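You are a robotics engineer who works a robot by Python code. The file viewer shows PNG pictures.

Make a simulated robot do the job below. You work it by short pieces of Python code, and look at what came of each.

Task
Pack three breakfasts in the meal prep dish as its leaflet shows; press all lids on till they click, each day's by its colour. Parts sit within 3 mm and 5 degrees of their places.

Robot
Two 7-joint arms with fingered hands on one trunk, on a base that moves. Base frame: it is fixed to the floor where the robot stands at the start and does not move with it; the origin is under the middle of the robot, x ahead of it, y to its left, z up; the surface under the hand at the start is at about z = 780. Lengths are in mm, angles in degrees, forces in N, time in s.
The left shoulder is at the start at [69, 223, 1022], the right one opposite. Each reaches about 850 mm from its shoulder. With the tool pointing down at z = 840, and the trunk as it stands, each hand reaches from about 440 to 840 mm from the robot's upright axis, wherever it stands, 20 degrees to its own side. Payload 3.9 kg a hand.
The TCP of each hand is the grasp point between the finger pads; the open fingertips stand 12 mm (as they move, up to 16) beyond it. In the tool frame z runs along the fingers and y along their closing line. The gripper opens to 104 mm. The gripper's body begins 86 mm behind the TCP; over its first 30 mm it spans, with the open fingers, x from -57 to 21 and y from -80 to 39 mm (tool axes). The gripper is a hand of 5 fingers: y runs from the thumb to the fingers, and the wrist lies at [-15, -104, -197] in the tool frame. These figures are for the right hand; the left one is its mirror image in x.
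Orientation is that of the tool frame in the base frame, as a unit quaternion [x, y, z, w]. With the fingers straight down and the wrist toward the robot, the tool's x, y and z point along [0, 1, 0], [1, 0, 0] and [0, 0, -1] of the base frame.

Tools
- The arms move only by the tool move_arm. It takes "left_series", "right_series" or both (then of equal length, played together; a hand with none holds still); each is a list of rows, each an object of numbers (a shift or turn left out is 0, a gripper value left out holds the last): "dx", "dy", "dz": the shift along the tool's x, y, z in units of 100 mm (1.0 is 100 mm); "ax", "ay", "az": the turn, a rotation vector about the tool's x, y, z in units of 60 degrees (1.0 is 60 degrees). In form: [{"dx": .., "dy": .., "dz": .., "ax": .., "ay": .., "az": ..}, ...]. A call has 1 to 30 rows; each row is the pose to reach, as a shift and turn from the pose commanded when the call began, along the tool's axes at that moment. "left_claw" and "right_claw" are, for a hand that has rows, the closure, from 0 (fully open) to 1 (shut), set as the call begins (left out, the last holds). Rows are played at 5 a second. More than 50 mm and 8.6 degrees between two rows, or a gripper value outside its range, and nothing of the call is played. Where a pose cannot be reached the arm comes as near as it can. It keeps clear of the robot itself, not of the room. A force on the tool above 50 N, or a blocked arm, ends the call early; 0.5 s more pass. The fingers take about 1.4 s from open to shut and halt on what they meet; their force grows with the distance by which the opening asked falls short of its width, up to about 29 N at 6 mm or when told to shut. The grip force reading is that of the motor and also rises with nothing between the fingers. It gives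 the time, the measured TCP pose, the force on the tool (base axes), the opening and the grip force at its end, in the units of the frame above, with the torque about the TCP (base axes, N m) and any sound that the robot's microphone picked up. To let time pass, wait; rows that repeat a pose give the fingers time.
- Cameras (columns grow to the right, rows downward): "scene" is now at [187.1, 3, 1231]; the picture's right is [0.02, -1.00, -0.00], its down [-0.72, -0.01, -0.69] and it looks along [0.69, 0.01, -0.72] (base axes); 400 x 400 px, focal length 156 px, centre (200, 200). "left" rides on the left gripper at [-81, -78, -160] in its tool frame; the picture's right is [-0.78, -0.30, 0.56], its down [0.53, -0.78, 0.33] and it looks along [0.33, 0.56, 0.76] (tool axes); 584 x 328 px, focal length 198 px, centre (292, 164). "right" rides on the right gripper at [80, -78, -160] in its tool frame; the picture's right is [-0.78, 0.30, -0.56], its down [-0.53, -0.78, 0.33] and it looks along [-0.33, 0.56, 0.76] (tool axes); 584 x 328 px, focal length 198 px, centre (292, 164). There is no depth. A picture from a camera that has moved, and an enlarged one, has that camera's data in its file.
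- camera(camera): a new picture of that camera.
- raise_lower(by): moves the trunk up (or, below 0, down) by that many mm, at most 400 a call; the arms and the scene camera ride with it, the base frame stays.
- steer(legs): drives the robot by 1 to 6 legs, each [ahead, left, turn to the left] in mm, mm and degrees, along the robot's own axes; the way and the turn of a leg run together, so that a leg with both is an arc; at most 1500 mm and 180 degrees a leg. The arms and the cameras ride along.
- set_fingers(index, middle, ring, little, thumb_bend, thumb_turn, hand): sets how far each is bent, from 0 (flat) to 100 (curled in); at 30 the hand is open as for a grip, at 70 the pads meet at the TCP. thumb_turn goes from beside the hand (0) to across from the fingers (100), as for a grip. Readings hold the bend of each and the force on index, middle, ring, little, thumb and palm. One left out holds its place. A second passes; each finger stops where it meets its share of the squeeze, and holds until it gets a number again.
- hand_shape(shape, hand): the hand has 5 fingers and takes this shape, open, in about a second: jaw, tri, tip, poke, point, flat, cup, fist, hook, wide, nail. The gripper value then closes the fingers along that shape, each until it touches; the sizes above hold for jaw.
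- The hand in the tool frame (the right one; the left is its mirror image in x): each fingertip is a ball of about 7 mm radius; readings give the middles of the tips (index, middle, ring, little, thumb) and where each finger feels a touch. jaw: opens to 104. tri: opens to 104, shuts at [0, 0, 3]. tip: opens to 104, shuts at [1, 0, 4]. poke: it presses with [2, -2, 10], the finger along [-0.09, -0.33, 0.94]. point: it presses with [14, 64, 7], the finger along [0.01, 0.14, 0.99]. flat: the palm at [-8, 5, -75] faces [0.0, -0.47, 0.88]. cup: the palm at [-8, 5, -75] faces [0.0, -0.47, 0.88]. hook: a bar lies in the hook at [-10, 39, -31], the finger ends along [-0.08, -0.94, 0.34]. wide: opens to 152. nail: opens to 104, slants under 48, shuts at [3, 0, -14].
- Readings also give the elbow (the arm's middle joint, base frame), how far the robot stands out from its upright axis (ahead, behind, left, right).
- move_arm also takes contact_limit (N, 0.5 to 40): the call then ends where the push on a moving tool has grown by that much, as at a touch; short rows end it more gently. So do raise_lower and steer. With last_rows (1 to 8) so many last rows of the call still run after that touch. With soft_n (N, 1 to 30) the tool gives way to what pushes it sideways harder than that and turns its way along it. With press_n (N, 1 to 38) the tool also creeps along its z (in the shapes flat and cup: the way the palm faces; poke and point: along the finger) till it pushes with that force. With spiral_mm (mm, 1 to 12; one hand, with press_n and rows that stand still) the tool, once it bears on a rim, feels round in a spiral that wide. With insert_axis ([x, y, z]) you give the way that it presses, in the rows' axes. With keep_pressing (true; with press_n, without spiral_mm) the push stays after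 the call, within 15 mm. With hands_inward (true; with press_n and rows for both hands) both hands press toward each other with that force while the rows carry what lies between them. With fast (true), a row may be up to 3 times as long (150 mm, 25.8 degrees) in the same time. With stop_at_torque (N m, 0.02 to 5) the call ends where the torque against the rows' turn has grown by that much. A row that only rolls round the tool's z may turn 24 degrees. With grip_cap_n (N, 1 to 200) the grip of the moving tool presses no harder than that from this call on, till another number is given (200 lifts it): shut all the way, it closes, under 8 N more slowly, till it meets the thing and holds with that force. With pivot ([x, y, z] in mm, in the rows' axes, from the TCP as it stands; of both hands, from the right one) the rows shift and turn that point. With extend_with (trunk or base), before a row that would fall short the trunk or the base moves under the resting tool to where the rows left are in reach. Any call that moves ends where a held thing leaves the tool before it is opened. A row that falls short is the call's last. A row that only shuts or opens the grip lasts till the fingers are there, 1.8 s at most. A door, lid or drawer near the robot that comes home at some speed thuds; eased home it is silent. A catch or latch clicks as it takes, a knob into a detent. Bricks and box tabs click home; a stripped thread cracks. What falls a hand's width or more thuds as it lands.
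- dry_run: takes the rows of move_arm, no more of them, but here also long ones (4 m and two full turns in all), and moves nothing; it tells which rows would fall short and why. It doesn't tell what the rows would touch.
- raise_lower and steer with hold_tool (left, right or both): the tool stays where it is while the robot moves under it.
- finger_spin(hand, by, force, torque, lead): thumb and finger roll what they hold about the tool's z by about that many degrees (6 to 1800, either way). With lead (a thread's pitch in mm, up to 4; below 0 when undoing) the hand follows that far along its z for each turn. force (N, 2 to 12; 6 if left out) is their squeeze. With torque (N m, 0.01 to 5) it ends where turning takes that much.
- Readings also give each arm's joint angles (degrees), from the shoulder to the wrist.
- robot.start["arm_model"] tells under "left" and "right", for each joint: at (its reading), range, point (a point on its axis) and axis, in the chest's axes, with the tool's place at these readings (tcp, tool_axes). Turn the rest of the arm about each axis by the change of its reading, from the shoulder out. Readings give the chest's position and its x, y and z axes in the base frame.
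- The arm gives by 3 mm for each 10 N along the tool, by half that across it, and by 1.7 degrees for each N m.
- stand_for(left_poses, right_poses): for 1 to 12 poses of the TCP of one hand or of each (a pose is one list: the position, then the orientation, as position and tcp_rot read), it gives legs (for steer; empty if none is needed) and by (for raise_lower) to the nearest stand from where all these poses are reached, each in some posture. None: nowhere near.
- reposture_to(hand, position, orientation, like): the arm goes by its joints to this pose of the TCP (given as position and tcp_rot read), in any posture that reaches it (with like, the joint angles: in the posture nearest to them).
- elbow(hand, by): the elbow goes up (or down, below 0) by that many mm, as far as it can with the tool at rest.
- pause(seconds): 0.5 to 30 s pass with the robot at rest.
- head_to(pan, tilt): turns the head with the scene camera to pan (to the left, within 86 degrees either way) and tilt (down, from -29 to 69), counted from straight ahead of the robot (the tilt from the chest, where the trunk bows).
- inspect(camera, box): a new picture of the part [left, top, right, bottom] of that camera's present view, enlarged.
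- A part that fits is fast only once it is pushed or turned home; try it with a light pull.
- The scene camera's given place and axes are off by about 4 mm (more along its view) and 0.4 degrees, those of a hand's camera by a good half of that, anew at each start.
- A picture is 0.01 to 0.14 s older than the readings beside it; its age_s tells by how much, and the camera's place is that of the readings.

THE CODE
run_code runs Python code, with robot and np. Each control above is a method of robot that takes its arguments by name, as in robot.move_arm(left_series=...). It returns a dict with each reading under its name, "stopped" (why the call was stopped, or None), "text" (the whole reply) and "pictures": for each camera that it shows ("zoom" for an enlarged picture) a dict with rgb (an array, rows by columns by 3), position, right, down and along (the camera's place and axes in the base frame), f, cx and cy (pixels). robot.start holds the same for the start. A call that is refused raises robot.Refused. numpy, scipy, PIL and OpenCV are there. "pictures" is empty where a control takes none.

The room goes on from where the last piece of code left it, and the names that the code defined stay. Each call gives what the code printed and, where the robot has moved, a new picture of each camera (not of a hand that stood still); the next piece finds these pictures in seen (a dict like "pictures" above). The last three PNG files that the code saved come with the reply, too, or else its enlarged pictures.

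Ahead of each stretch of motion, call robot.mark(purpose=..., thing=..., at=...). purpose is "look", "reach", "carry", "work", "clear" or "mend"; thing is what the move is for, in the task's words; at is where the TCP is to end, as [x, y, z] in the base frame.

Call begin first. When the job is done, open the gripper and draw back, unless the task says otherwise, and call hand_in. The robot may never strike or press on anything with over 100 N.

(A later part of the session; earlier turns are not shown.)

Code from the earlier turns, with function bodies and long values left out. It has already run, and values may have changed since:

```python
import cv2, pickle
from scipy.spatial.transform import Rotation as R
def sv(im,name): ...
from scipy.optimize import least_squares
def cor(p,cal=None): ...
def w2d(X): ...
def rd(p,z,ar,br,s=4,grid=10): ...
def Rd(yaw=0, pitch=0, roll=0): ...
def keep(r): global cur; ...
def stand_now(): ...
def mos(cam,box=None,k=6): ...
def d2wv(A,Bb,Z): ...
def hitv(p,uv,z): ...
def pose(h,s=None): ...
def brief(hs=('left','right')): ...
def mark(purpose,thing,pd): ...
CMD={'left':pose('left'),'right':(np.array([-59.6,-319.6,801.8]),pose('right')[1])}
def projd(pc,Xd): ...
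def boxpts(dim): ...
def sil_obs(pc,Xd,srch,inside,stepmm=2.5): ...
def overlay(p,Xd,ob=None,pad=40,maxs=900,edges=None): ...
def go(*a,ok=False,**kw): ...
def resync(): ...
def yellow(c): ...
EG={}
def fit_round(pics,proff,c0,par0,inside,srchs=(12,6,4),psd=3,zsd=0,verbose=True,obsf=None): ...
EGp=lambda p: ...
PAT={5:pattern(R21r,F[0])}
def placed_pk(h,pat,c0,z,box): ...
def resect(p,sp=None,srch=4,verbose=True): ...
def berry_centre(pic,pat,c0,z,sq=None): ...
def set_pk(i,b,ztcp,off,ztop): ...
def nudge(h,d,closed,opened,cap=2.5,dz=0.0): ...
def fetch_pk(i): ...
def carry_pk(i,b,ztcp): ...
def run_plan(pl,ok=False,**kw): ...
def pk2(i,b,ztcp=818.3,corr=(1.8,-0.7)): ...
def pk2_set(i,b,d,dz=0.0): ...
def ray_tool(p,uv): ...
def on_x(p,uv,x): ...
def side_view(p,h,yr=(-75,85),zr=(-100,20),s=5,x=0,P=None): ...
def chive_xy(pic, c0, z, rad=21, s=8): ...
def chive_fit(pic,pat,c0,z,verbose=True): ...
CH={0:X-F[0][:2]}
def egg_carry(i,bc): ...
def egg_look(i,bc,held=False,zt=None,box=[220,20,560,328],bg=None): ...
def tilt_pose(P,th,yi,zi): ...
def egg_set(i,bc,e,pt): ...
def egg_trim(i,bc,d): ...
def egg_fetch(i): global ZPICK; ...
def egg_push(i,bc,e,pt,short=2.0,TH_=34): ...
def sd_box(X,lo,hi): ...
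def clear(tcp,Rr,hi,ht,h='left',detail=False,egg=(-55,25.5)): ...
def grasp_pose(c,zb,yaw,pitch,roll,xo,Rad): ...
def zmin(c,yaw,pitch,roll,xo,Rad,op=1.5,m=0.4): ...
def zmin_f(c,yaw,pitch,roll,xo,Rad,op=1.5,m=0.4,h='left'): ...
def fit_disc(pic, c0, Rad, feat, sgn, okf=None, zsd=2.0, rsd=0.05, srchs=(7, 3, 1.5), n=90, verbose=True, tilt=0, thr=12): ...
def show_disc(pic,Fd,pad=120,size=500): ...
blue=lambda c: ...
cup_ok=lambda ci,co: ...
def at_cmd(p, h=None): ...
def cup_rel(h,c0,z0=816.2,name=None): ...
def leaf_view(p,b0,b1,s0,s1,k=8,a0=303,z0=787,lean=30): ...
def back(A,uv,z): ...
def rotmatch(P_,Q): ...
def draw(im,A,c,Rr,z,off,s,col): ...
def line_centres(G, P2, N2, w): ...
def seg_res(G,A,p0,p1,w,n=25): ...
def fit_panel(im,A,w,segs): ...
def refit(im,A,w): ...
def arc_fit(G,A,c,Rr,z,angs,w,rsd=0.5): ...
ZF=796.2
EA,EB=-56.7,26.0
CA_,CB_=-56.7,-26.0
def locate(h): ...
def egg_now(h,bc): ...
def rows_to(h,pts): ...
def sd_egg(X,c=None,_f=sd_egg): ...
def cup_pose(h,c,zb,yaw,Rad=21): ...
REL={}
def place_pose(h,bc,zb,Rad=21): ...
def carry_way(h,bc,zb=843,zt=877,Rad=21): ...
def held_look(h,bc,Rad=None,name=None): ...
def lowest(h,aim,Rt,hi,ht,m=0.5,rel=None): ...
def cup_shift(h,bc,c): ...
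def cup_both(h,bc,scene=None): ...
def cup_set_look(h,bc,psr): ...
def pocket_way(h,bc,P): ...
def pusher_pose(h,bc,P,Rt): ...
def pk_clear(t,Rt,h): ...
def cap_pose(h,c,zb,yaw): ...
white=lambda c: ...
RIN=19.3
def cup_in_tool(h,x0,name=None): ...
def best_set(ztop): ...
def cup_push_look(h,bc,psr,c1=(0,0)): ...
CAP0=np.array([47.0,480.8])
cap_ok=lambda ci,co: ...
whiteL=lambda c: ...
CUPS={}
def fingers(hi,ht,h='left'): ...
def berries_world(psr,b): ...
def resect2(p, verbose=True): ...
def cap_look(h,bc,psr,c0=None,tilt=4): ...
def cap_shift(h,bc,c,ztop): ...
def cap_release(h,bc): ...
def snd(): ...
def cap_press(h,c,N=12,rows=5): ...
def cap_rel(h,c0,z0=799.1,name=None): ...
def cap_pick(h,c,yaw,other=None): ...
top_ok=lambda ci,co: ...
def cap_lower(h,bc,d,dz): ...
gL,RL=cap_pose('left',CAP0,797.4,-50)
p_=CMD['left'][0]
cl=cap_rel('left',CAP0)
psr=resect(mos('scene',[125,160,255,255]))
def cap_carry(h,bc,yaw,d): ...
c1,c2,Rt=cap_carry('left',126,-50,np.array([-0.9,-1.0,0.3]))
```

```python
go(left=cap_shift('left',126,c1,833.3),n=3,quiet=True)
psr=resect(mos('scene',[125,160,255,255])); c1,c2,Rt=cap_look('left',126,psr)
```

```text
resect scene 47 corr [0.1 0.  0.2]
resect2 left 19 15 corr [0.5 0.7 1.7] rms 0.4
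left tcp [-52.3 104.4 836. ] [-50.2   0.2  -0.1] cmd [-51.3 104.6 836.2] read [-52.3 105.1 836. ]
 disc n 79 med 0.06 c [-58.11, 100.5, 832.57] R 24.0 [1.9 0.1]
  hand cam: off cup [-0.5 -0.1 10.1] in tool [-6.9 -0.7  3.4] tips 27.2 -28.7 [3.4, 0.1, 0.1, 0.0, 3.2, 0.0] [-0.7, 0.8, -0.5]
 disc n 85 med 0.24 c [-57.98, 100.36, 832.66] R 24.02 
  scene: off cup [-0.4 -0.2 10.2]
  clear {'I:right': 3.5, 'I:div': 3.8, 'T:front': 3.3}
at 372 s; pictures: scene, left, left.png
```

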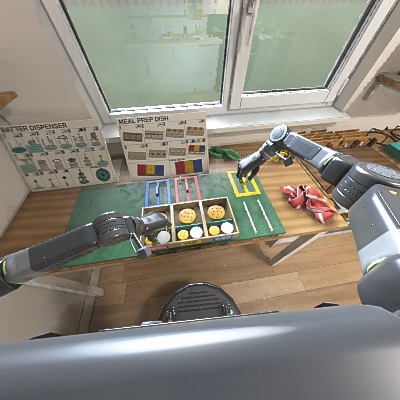

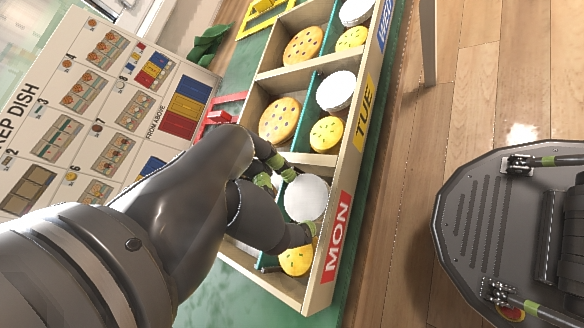

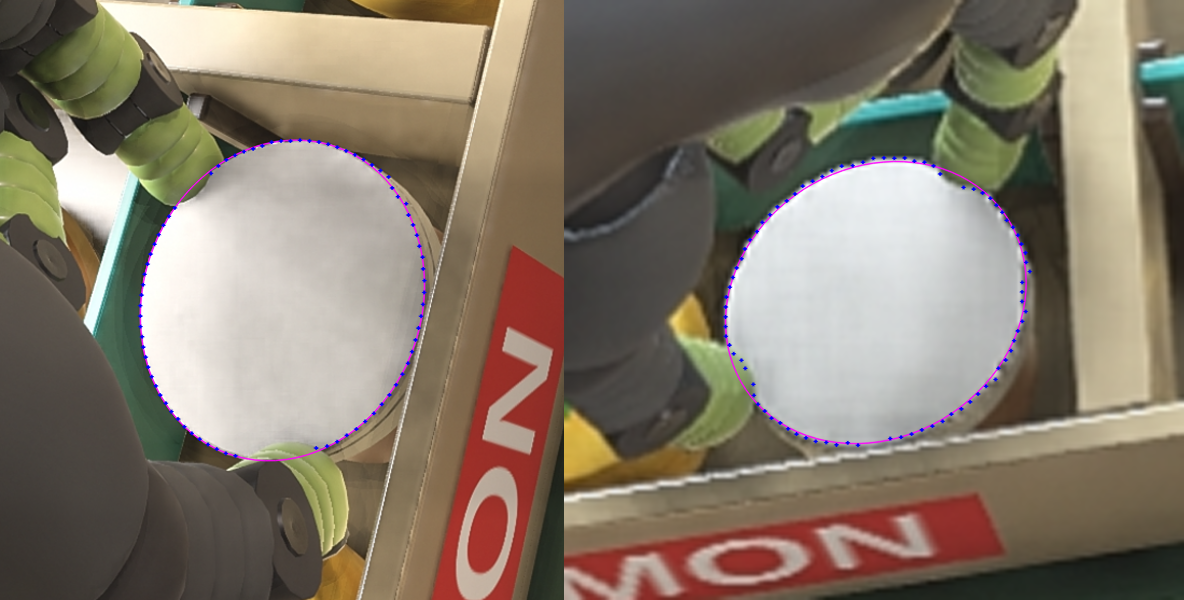

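```python
c1,c2,Rt=cap_lower('left',126,(0.2,0.1),4.5)
```

```text
None []
resect scene 47 corr [0.1 0.  0.1]
resect2 left 25 14 corr [-0.8  0.3  0.7] rms 0.36
left tcp [-50.8 104.3 831.9] [-50.2   0.2  -0.1] cmd [-52.1 104.5 831.5] read [-49.8 105.2 831.2]
 disc n 81 med 0.06 c [-56.4, 99.15, 828.61] R 24.0 [-1.   2.1]
  hand cam: off cup [ 1.2 -1.4  6.1] in tool [-7.6  0.4  3.3] tips 27.8 -28.6 [3.4, 0.0, 0.0, 0.0, 3.8, 0.1] [-0.4, 0.4, 2.2]
 disc n 85 med 0.19 c [-56.37, 99.17, 828.59] R 23.99 
  scene: off cup [ 1.2 -1.4  6.1]
  clear {'I:right': 1.1, 'I:div': 0.6, 'I:rib': 1.9, 'T:front': 3.7, 'T:egg': 3.0}
at 373 s; pictures: scene, left, left.png
```

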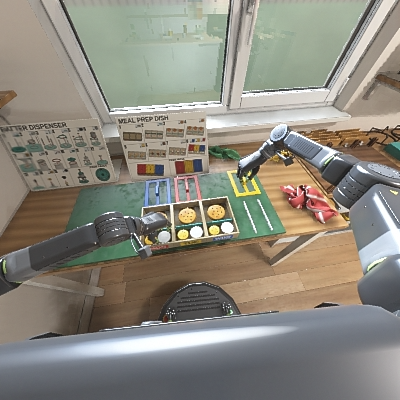

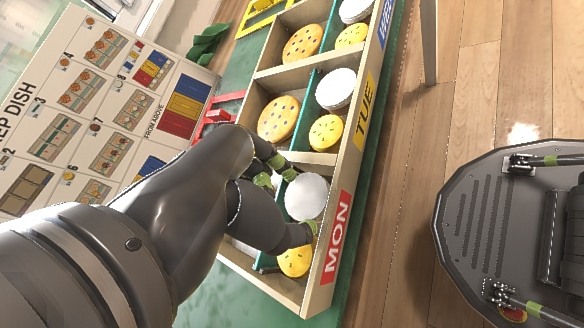

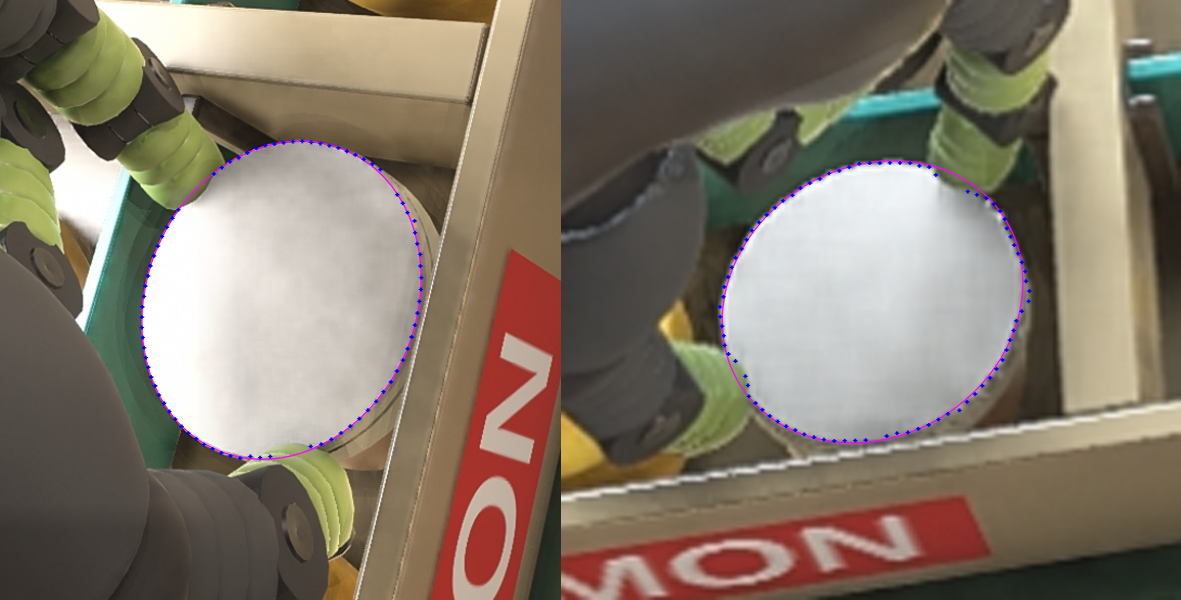

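```python
go(left=[(CMD['left'][0]+[-1.0,1.1,0],None)],n=1,hold=1,quiet=True)
psr=resect(mos('scene',[125,160,255,255])); c1,c2,Rt=cap_look('left',126,psr)
```

```text
resect scene 47 corr [ 0.  -0.   0.1]
resect2 left 25 17 corr [ 0.7  0.1 -0.3] rms 0.33
left tcp [-52.3 105.2 831.2] [-50.2   0.2  -0.1] cmd [-51.8 105.4 831.9] read [-52.4 105.2 830.6]
 disc n 77 med 0.06 c [-57.95, 100.85, 827.66] R 24.0 [0.  0.3]
  hand cam: off cup [-0.4  0.3  5.2] in tool [-7.2 -0.3  3.6] tips 26.8 -28.6 [3.4, 0.1, 0.0, 0.0, 3.2, 0.0] [0.1, -0.5, 0.3]
 disc n 87 med 0.16 c [-57.92, 100.76, 827.69] R 24.01 
  scene: off cup [-0.4  0.2  5.2]
  clear {'I:right': 1.9, 'I:div': 2.2, 'I:rib': 3.2, 'T:front': 2.1, 'T:egg': 2.4}
at 374 s; pictures: scene, left.png
```

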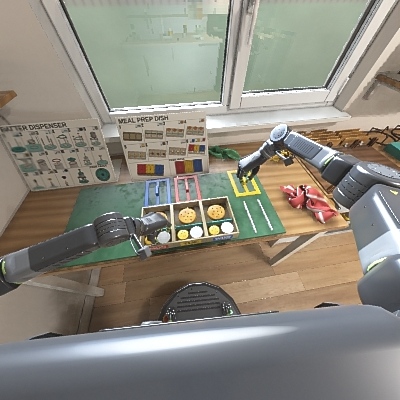

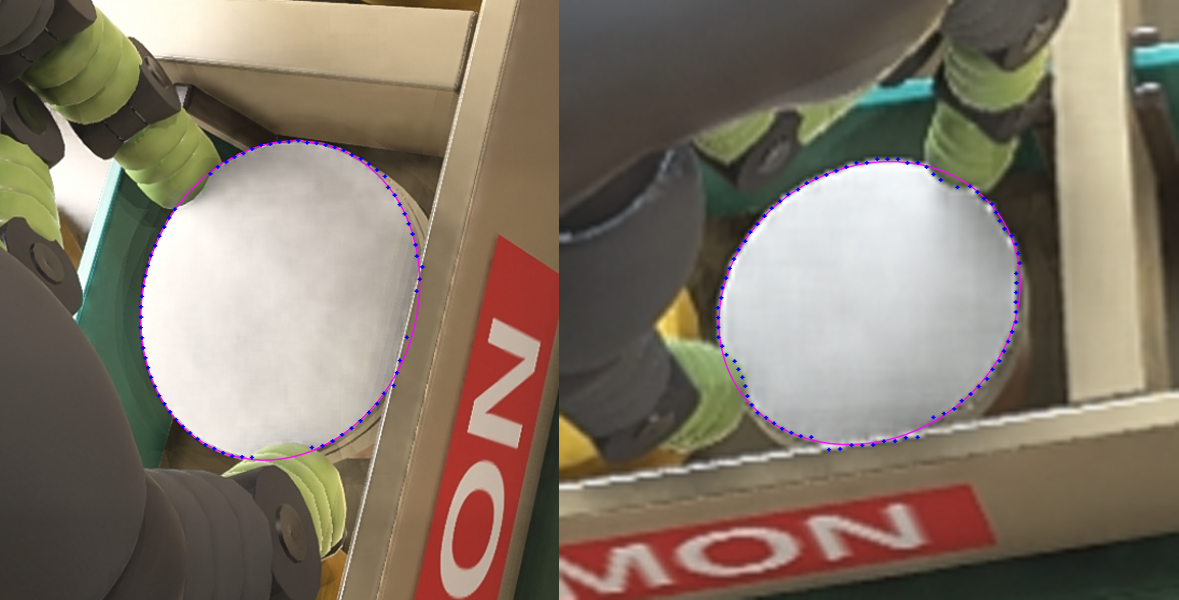

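```python
c1,c2,Rt=cap_release('left',126)
assert np.linalg.norm((c1-CUPS[126])[:2])<1.6 and c1[2]<829
cap_press('left',np.r_[c1[:2],827.2])
psr=resect(mos('scene',[125,160,255,255])); c1,c2,Rt=cap_look('left',126,psr,np.r_[CUPS[126][:2],825.5],tilt=0.5); print((c1-[CA_,126+CB_,0]).round(1))
```

```text
stop None None [0.0, 0.0, 0.0, 0.1, 0.1, 0.0] [0.4, -0.2, 0.4]
resect scene 46 corr [ 0.1 -0.   0.1]
resect2 left 26 15 corr [-1.3  0.9  0.6] rms 0.36
left tcp [-52.6 104.7 842.1] [-50.2   0.2  -0.1] cmd [-52.3 105.2 842.7] read [-52.6 105.  841.6]
 disc n 84 med 0.05 c [-57.79, 100.28, 826.59] R 24.0 [-1.1  0.2]
  hand cam: off cup [-0.2 -0.3  4.1] in tool [-6.8 -0.  15.5] tips 29.1 -32.1 [0.0, 0.0, 0.0, 0.1, 0.1, 0.0] [0.4, -0.2, 0.4]
 disc n 90 med 0.15 c [-57.82, 100.33, 826.56] R 23.99 
  scene: off cup [-0.3 -0.2  4.1]
  clear {'T:front': 2.7}
[-56.6 101.1 839.6] [-0.7, 7.2, 2.6] [-0.4, -10.9, 1.7] [-0.8, 0.6, 1.0]
None ['heard: snap'] [-55.9 100.6 837.1] [-0.5, 1.3, 10.6] [-0.23, 1.6, 9.58] [1.1, 0.0, 0.1, 0.1, 9.7, 0.0] [-1.0, 11.0, 4.0] [0.3, -12.5, 3.3]
resect scene 48 corr [ 0.1 -0.   0.1]
resect2 left 26 15 corr [-1.3  0.3  0.3] rms 0.35
left tcp [-57.4 100.1 837.9] [-50.3   0.4  -0.1] cmd [-55.9 100.6 837.1] read [-55.9 100.6 837.1]
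 disc n 51 med 0.06 c [-57.55, 100.31, 825.04] R 24.0 [-0.4 -0.1]
  hand cam: off cup [ 0.  -0.2  2.5] in tool [ 0.  -0.3 12.8] tips 11.0 -12.5 [1.1, 0.0, 0.1, 0.1, 9.7, 0.0] [-0.5, 1.3, 10.6]
 disc n 59 med 0.16 c [-57.37, 100.31, 825.03] R 24.0 
  scene: off cup [ 0.2 -0.2  2.5]
  clear {}
[ -0.8   0.3 825. ]
at 378 s; pictures: scene, left, left.png
```

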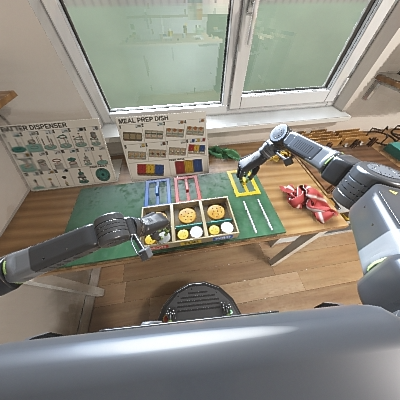

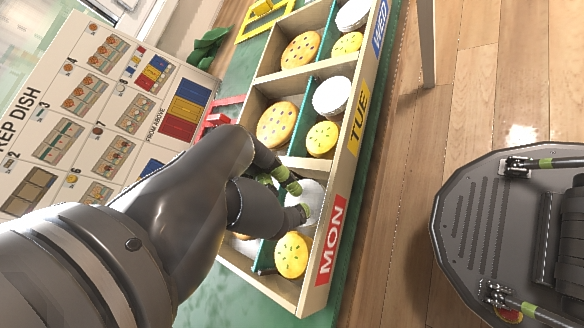

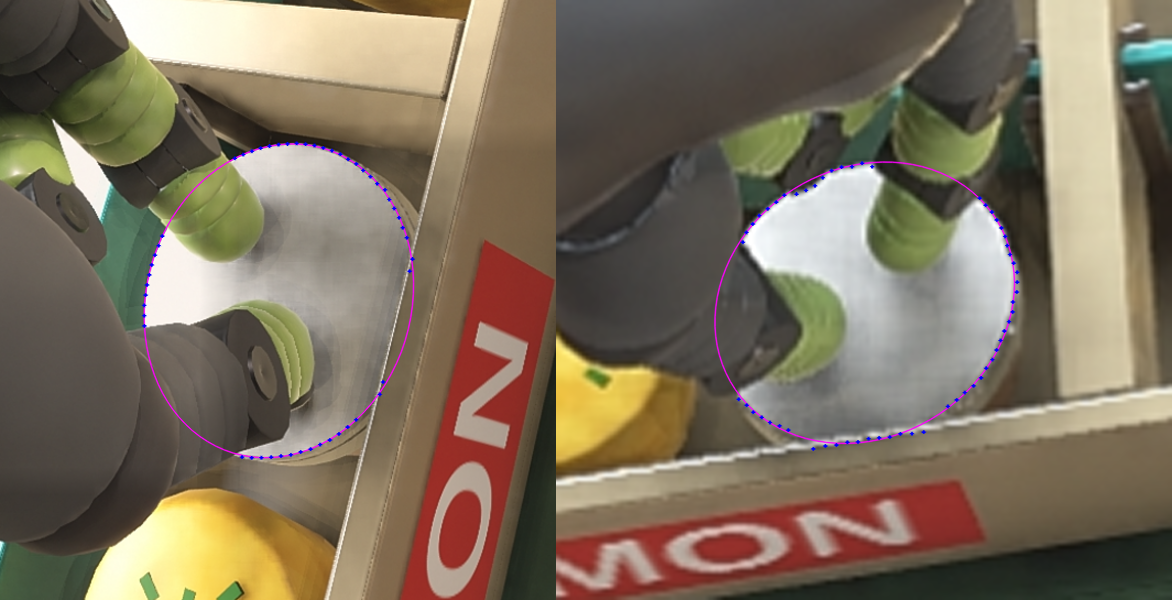

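```python
pf=mos('scene',[100,210,330,330],k=4); sv(rd(pf,0,(-300,500),(-700,500),s=1,grid=100),'a.png')
pf2=mos('left',[380,0,584,328],k=3); sv(pf2['rgb'],'b.png')
for z in (0,150,220): print(z,w2d(hitv(cor(pf),np.array([[(200-100)*4,(283-210)*4]]),z)).round(0))
print(cur['stands out'],cur['chest position'],w2d(np.array(cur['chest position'])))
```

```text
0 [[-116.  -28.    0.]]
150 [[-138.  -25.  150.]]
220 [[-148.  -24.  220.]]
[615.0, 361.0, 547.0, 473.0] [86.6, 176.2, 1196.4] [-419.7   14.8 1196.4]
at 378 s; pictures: a.png, b.png
```

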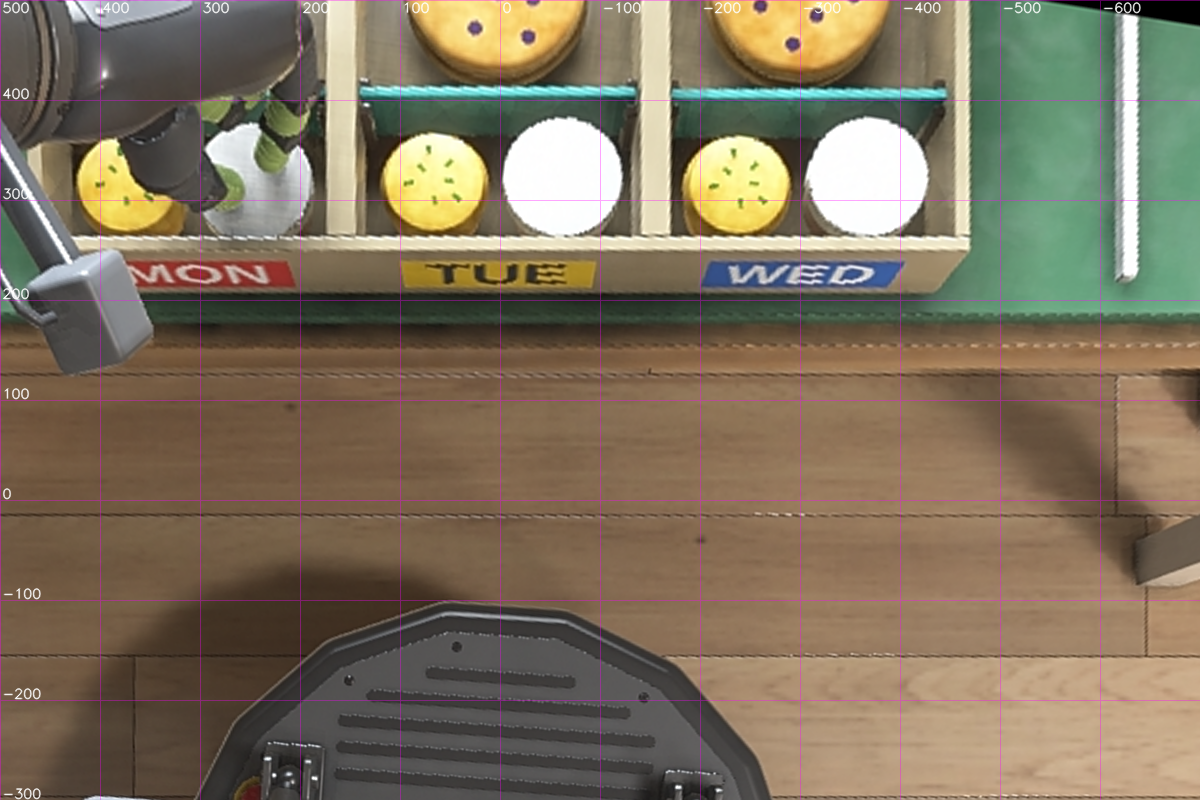

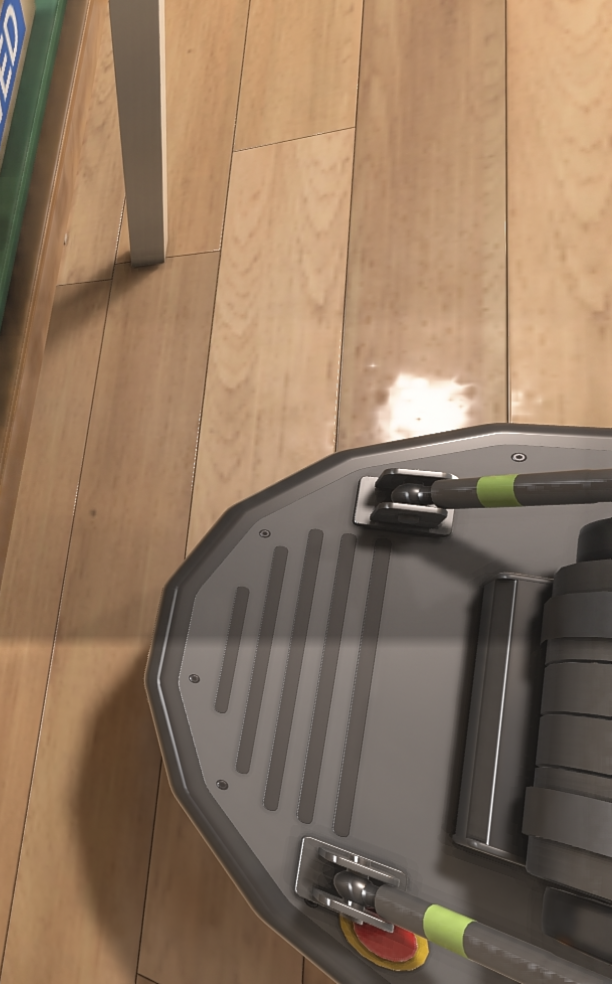

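```python
CMD['left']=(CMD['left'][0]+[0.5,0,-3.8],CMD['left'][1]); p_=CMD['left'][0]
mark('reach','red lid',(192,-15,811))
go(left=[((p_[0],p_[1],878),None),((132,15,878),Rd(-90))],rad=14,hold=0)
ps=mos('scene',[125,160,255,255]); psr=resect(ps); sv(ps['rgb'],'a.png')
pr=resect2(mos('left',[200,0,584,328])); pq=resect2(mos('right',[0,0,330,200]))
for b,i in ((126,1),(0,4),(-126,3)):
    print('bay',b)
    for pp in (psr,pr):
        try:
            F=fit_round([pp],EGp,(EA,b+EB,ZF),EG[1][1],yellow,psd=0.1,srchs=(6,4),verbose=False); print('  ',pp['cam'],'egg',(F[0][:2]-[EA,b+EB]).round(1),len(F[2][0]),end=' ')
            F2=fit_disc(pp,np.r_[CUPS[b][:2],825.2],24.0,blue,-1,top_ok,zsd=0.2,rsd=0.2,srchs=(3,2),thr=8,verbose=False); print('cap',(F2[0]-[CA_,b+CB_,0]).round(1),len(F2[2]))
        except Exception as e: print('  ',pp['cam'],'n/a')
    try: chive_fit(psr,CH[1]-[0.72,-0.69],np.array([EA,b+EB]),ZF+27.4)
    except Exception as e: print('no chives')
    try: berry_centre(psr,PAT[i],(32.1,b),814.6)
    except Exception as e: print('no berries')
sv(rd(psr,828.5,(-45,-5),(-195,195),s=4.5,grid=0),'b.png')
```

```text
!! off target left [132.  15. 878.] [131.2  18.1 874.4]
t 380.6 stopped: None []
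  left [131.2  18.1 874.4] [-89.9   0.2  -0.1] F [-0.1  0.2  0. ] M [-0.02, 0.0, -0.04] gap 8.6 ff [0.0, 0.1, 0.1, 0.1, 0.1, 0.0] 
     q [64.0, 23.1, -65.0, 71.0, 89.4, -67.5, -49.3] elbow [ -79.7  324.7 1064.7] 
     tips [[-1.0, 11.0, 4.0], [9.6, -4.1, -47.6], [25.9, -6.4, -55.5], [36.4, -8.4, -61.4], [0.3, -12.5, 3.3]]
  | left joints allow a turn about the tool's z of: [50.0, -200.0]
resect scene 55 corr [ 0.  -0.1  0.2]
resect2 left 34 20 corr [0.3 1.  0.8] rms 0.37
resect2 right 34 25 corr [ 0.7 -0.   0.6] rms 0.59
bay 126
   scene egg [0.5 0.6] 81 cap [ -0.8   0.4 825.2] 90
   left egg [0. 0.] 0 cap [ -1.    0.4 825.2] 22
 chives 7 stretch [0.995, 0.984] turn -0.4 off [0.14, 1.03]
 berries 9 stretch [1.001, 1.0] turn 1.1 off [-0.3  0.3]
bay 0
   scene egg [0.6 0.3] 74 cap [  1.3  -0.3 825.2] 90
   left egg [0.8 0.6] 90 cap [  1.   -0.2 825.2] 90
 chives 7 stretch [0.99, 0.986] turn -2.2 off [0.47, 0.65]
 berries 9 stretch [1.006, 0.999] turn -0.6 off [-0.3  1.1]
bay -126
   scene egg [-0.6  1.3] 73 cap [  1.3   0.9 825.2] 89
   left egg [-0.3  1.6] 63 cap [  1.    0.8 825.2] 90
 chives 7 stretch [0.99, 0.979] turn -1.4 off [-0.78, 1.44]
 berries 9 stretch [1.005, 1.0] turn -1.7 off [-2.  -0.6]
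at 381 s; pictures: scene, left, a.png, b.png
```

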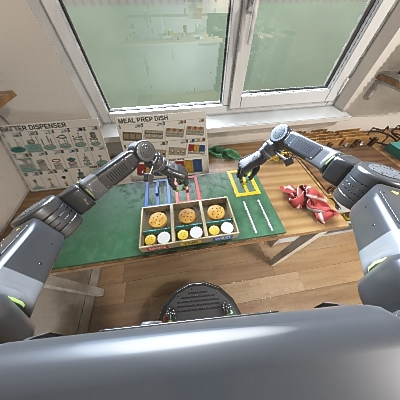

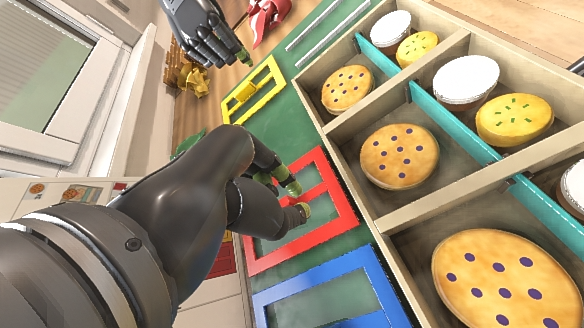

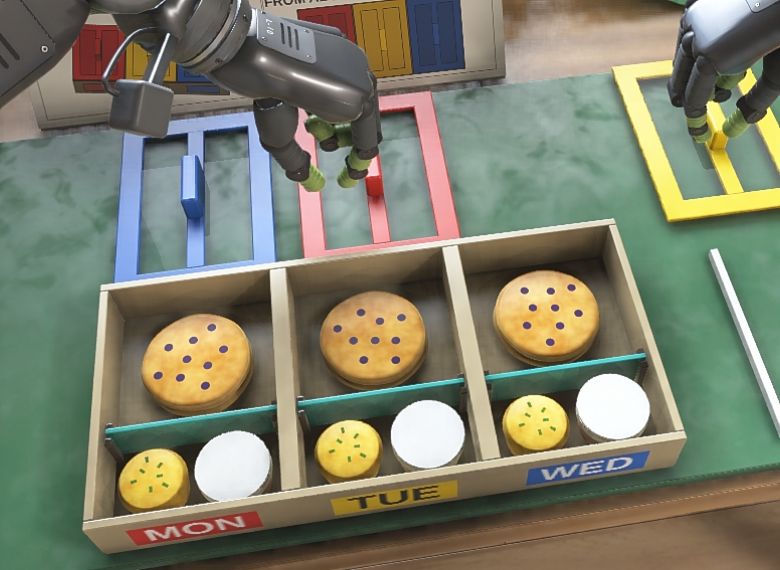

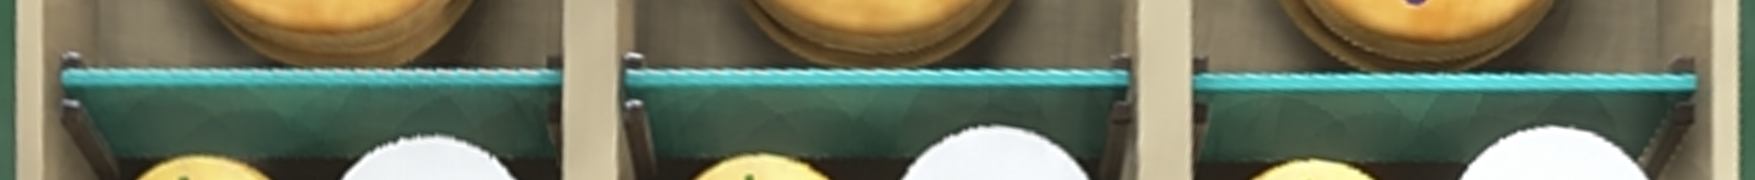

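```python
pl0=resect(mos('left',[200,0,584,328])); pr0=resect(mos('right',[0,0,330,200]))
for b,i in ((-126,3),(0,4)):
    for z in (814.0,815.5):
        print(b,z,[berry_centre(pp,PAT[i],(32.1,b),z).round(2).tolist() for pp in (psr,pl0,pr0)])
PK2=lambda p:[(36.8,9),(38,11),(38,16),(36.8,18)]
for b in (-126,0):
    for pp in (psr,pl0,pr0):
        # the far half of the outline belongs to the top pancake
        pc=cor(pp); C=w2d(pc['position']); u=np.array([32,b])-C[:2]; u/=np.linalg.norm(u)
        Fd=fit_disc(pp,(31,b,814.0),36.9,lambda c:c[...,0]-c[...,2],-1,lambda ci,co:(ci[:,0]-ci[:,2]>60),zsd=0.1,rsd=0.4,srchs=(3,1.5),thr=10)
        if b==-126 and pp is not psr: sv(show_disc(pp,Fd,pad=40,size=600),pp['cam']+'.png')
```

```text
resect left 35 corr [0.4 1.1 0.8]
resect right 35 corr [ 0.7 -0.1  0.5]
 berries 9 stretch [1.006, 1.001] turn -1.7 off [-1.6 -0.7]
 berries 8 stretch [1.007, 1.005] turn -1.6 off [-1.9 -1.3]
 berries 9 stretch [1.007, 1.004] turn -1.6 off [-1.9 -0. ]
-126 814.0 [[-1.6, -0.7], [-1.86, -1.34], [-1.85, -0.01]]
 berries 9 stretch [1.004, 0.998] turn -1.7 off [-2.5 -0.4]
 berries 8 stretch [1.0, 0.998] turn -1.6 off [-1.7  0.2]
 berries 9 stretch [1.0, 0.997] turn -1.6 off [-1.7 -1.6]
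-126 815.5 [[-2.49, -0.38], [-1.71, 0.19], [-1.7, -1.56]]
 berries 9 stretch [1.007, 1.0] turn -0.6 off [0.1 1.1]
 berries 9 stretch [1.008, 1.003] turn -0.6 off [-0.2  0.9]
 berries 9 stretch [1.009, 1.003] turn -0.5 off [-0.3  2.1]
0 814.0 [[0.08, 1.08], [-0.23, 0.89], [-0.31, 2.13]]
 berries 9 stretch [1.005, 0.998] turn -0.6 off [-0.8  1.1]
 berries 9 stretch [1.001, 0.996] turn -0.6 off [-0.1  1.5]
 berries 9 stretch [1.002, 0.996] turn -0.5 off [-0.2 -0.3]
0 815.5 [[-0.81, 1.07], [-0.09, 1.55], [-0.17, -0.29]]
 disc n 83 med 0.21 c [30.94, -126.21, 814.0] R 36.92 
 disc n 82 med 0.21 c [30.77, -125.87, 814.0] R 36.69 
 disc n 80 med 0.19 c [31.31, -127.39, 814.0] R 36.71 
 disc n 69 med 0.25 c [32.0, 0.95, 814.0] R 36.89 
 disc n 86 med 0.2 c [31.91, 1.51, 814.0] R 36.84 
 disc n 60 med 0.21 c [32.16, 0.28, 814.0] R 36.38
at 381 s; pictures: left.png, right.png
```

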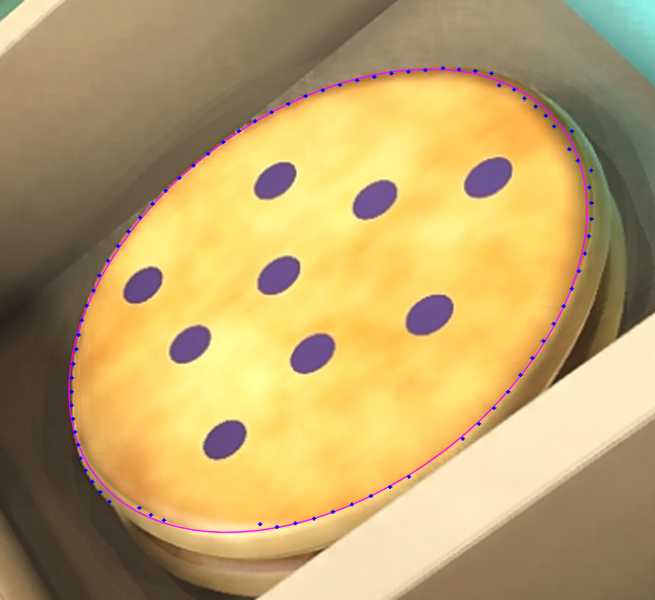

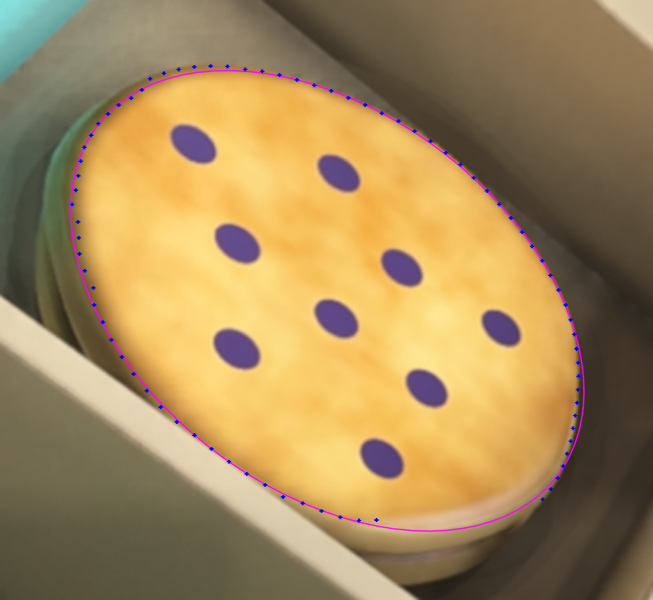

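```python
mark('reach','red lid',(192,-15,875))
keep(robot.steer(legs=[[62,-25,0]])); print(cur['stopped'],stand_now()); resync(); brief()
ps=mos('scene',[110,160,290,290]); psr=resect(ps,srch=6); sv(ps['rgb'],'a.png')
```

```text
None (np.float64(-334.2369550801061), np.float64(-18.18882002538966), np.float64(-4.1039820579259505))
t 382.3 stopped: None []
  left [191.1 -13.1 875.2] [-90.    0.2  -0.1] F [ 1.2 -0.8  0. ] M [0.01, -0.01, 0.0] gap 8.6 ff [0.0, 0.0, 0.0, 0.0, 0.0, 0.0] 
     q [64.1, 23.1, -65.0, 71.0, 89.4, -67.5, -49.2] elbow [ -17.8  297.3 1062.8] 
     tips [[-1.0, 11.0, 4.0], [9.6, -4.1, -47.6], [25.9, -6.4, -55.5], [36.4, -8.4, -61.4], [0.3, -12.5, 3.3]]
  right [ 193.4 -305.3  873.3] [90.1  0.1  0. ] F [-0.3 -0.2  0.7] M [-0.05, -0.01, -0.03] gap 9.0 ff [0.0, 0.0, 0.1, 0.0, 0.0, 0.0] 
     q [75.1, 37.8, -81.8, 52.3, 118.6, -76.5, -87.6] elbow [ -92.2 -445.6 1123.1] 
     tips [[1.2, 11.0, 3.7], [-7.8, -4.5, -46.8], [-25.5, -6.7, -54.9], [-36.1, -7.7, -61.2], [0.6, -11.8, 2.3]]
resect scene 58 corr [ 0.2 -0.1  0.2]
at 382 s; pictures: scene, right, left, a.png
```

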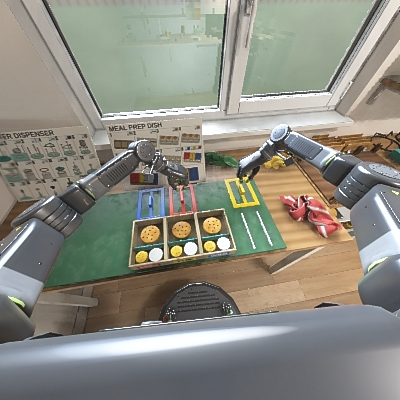

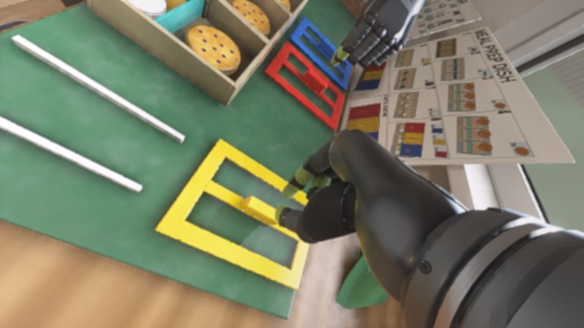

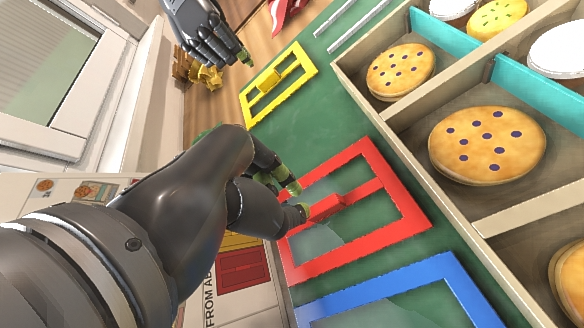

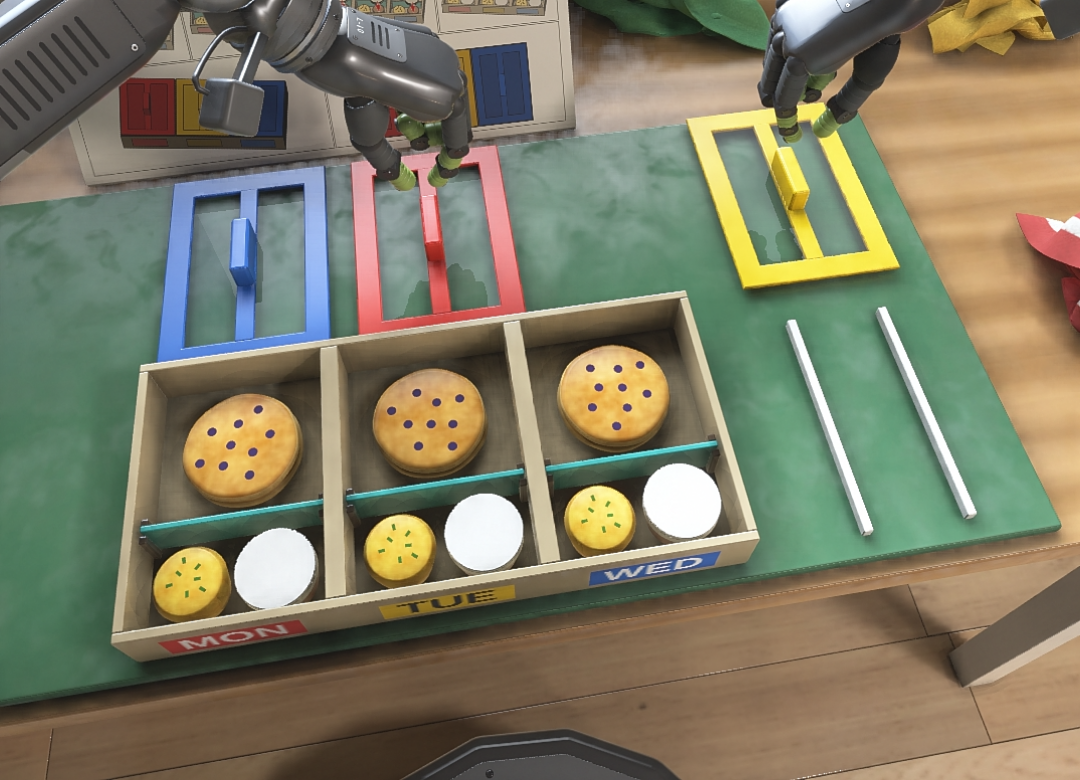

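```python
SB=[120,195,245,280]
pl0=resect(mos('left',[200,0,584,328])); pr0=resect(mos('right',[100,0,400,328]))
sv(cv2.resize(pl0['rgb'][200:800,200:800],None,fx=1.6,fy=1.6,interpolation=cv2.INTER_CUBIC),'a.png')
sv(rd(pl0,799.5,(90,290),(-90,60),s=5,grid=10),'b.png'); sv(rd(pr0,799.5,(90,295),(-380,-230),s=5,grid=10),'c.png')
```

```text
resect left 23 corr [0.9 0.8 0.7]
resect right 23 corr [ 0.1 -0.3 -0.1]
at 382 s; pictures: a.png, b.png, c.png
```

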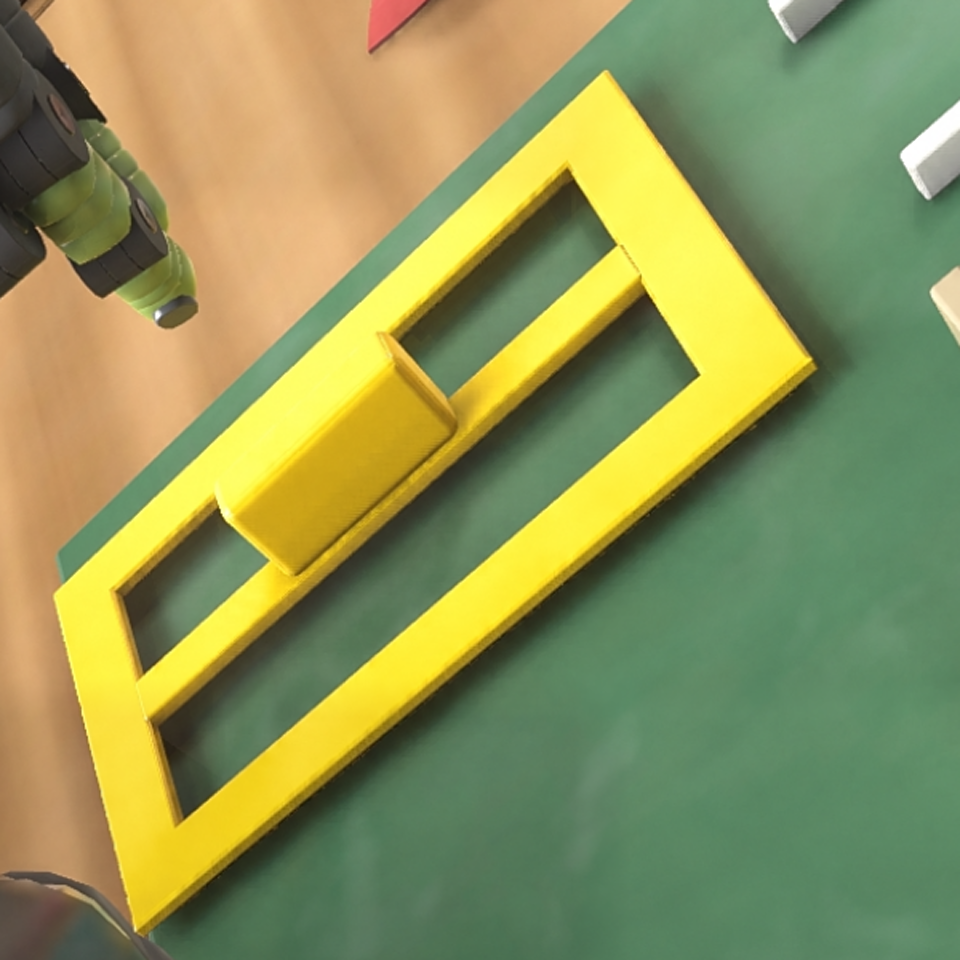

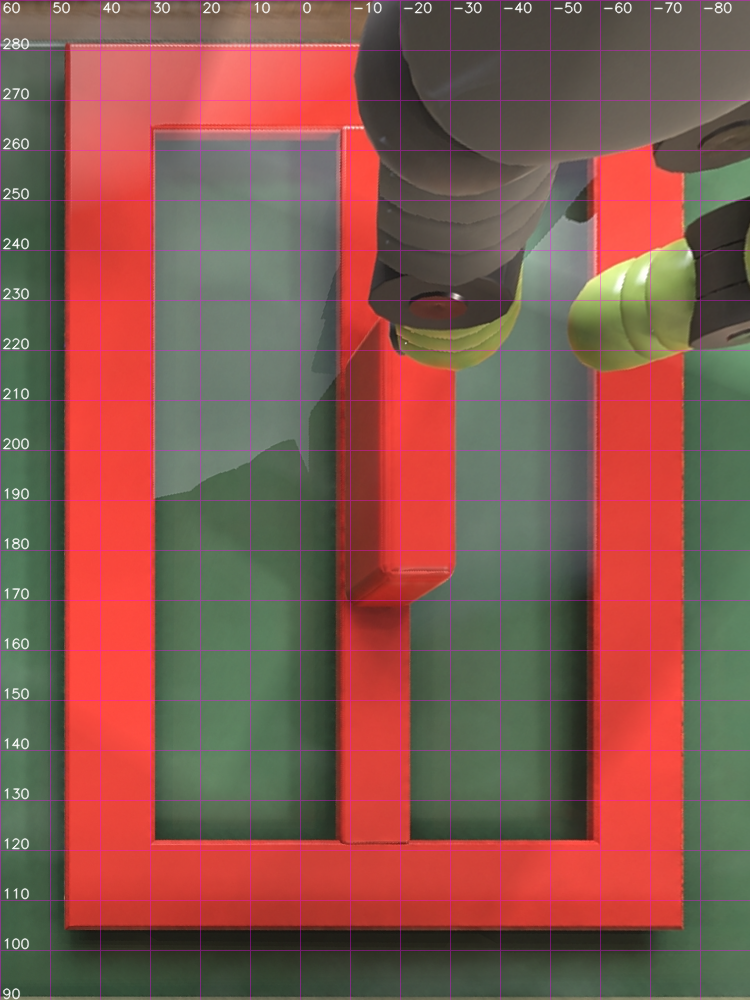

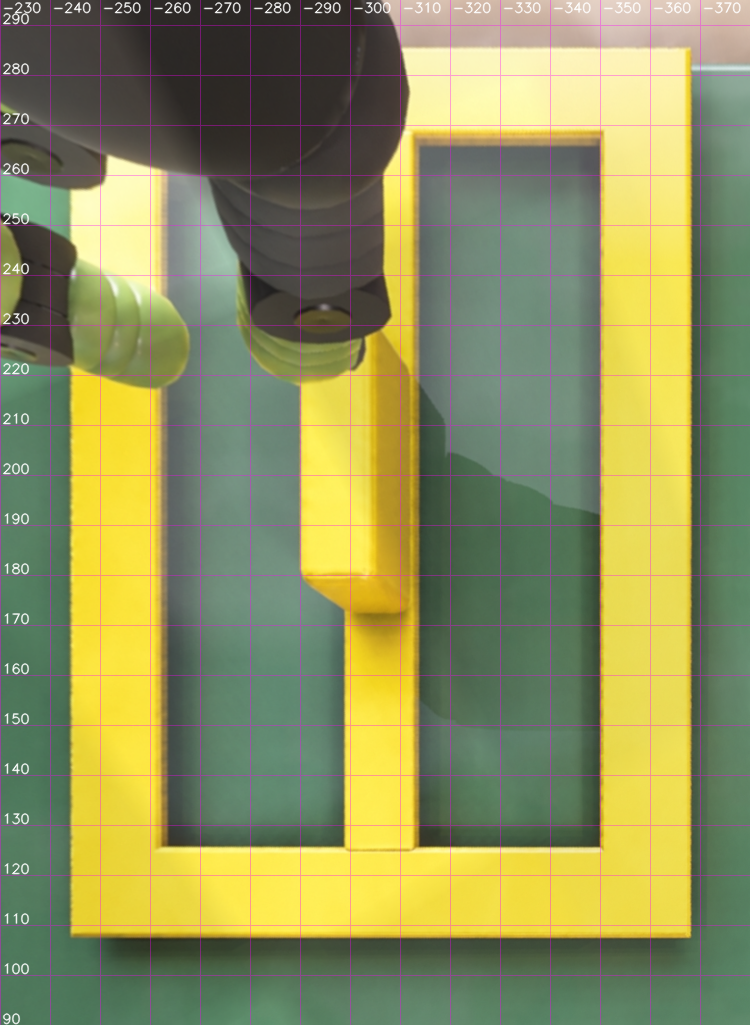

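```python
COL={'red':lambda c:(c[...,0]>c[...,1]+45)&(c[...,0]>c[...,2]+40)&(c[...,1]<c[...,2]+22),
     'yellow':lambda c:(c[...,0]>c[...,2]+55)&(c[...,1]>c[...,2]+50)&(c[...,1]>0.72*c[...,0])&(c[...,0]>0.95*c[...,1])&(c[...,1]-c[...,2]>2*(c[...,0]-c[...,1])),
     'blue':lambda c:(c[...,2]>c[...,0]+45)&(c[...,2]>c[...,1]+25)}
def lid_pts(d): return boxpts(np.array(d))-[0,0,d[2]/2]
def fit_lid(pics,col,p0,R0_=np.eye(3),dim=(177,123.5,4),sd=(5,5,2,0.2,0.2,2,0.01,0.01,0.01),srchs=(16,8,4),verbose=True):
    pcs=[cor(p) for p in pics]; sd=np.array(sd,float); x=np.zeros(9); p0=np.array(p0,float); dim=np.array(dim,float)
    def X(x): y=x*sd; return p0+y[:3]+lid_pts(dim+y[6:])@(R.from_rotvec(np.radians(y[3:6])).as_matrix()@R0_).T
    for sr in srchs:
        Xd=X(x); ob=[sil_obs(pc,Xd,sr*(0.5 if pc['cam']=='scene' else 1),COL[col],stepmm=4) for pc in pcs]
        arr=[(pc,np.array([o[0] for o in O]),np.array([o[1] for o in O]),np.array([o[2] for o in O]),np.array([o[3] for o in O]),np.array([o[4] for o in O])) for pc,O in zip(pcs,ob) if O]; fs=max(1.5,sr/4)
        def f(x):
            Xd=X(x); res=[]
            for pc,I,J,T,U,Nn in arr:
                Y=Xd[I]*(1-T[:,None])+Xd[J]*T[:,None]; e=((projd(pc,Y)-U)*Nn).sum(1)*((d2wv(Y[:,0],Y[:,1],Y[:,2])-pc['position'])@pc['along'])/pc['f']/0.25
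                res.append(np.sign(e)*fs*np.sqrt(np.log1p((e/fs)**2))*0.4)
            return np.concatenate(res+[x])
        s=least_squares(f,x); x=s.x
    y=x*sd; Rm=R.from_rotvec(np.radians(y[3:6])).as_matrix()@R0_; sg=np.sqrt(np.diag(np.linalg.inv(s.jac.T@s.jac)))*sd
    if verbose: print(' lid',col,[len(o) for o in ob],'med',round(np.median(np.abs(s.fun[:-9]))*0.625,2),'top centre',(p0+y[:3]).round(2).tolist(),'rot',R.from_matrix(Rm).as_rotvec(degrees=True).round(2).tolist(),'dim',(dim+y[6:]).round(1).tolist(),'sd',sg[:6].round(2).tolist())
    return p0+y[:3],Rm,dim+y[6:],ob,X(x)
LID={}
for col,c in (('red',(192.7,-14.8)),('yellow',(196.5,-306)),('blue',(192.5,129.7))):
    LID[col]=fit_lid([pl0,pr0,psr],col,(*c,799.5),sd=(3,3,1.5,.05,.05,1,1.5,1.5,1))
sv(np.hstack([cv2.resize(overlay(pl0,LID['red'][4],LID['red'][3][0],maxs=700),(700,600)),cv2.resize(overlay(pr0,LID['yellow'][4],LID['yellow'][3][1],maxs=700),(700,600))]),'a.png')
```

```text
lid red [124, 151, 99] med 0.15 top centre [192.74, -14.88, 799.5] rot [-0.04, 0.0, 0.03] dim [177.7, 122.9, 4.0] sd [0.09, 0.06, 0.11, 0.05, 0.04, 0.06]
 lid yellow [152, 119, 140] med 0.12 top centre [196.52, -305.98, 799.08] rot [-0.0, 0.02, -0.06] dim [177.9, 123.8, 2.9] sd [0.08, 0.07, 0.11, 0.05, 0.04, 0.05]
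 lid blue [50, 126, 114] med 0.16 top centre [192.82, 129.44, 799.66] rot [0.0, -0.01, -0.1] dim [177.7, 122.9, 3.5] sd [0.12, 0.08, 0.17, 0.05, 0.05, 0.07]
at 382 s; pictures: a.png
```

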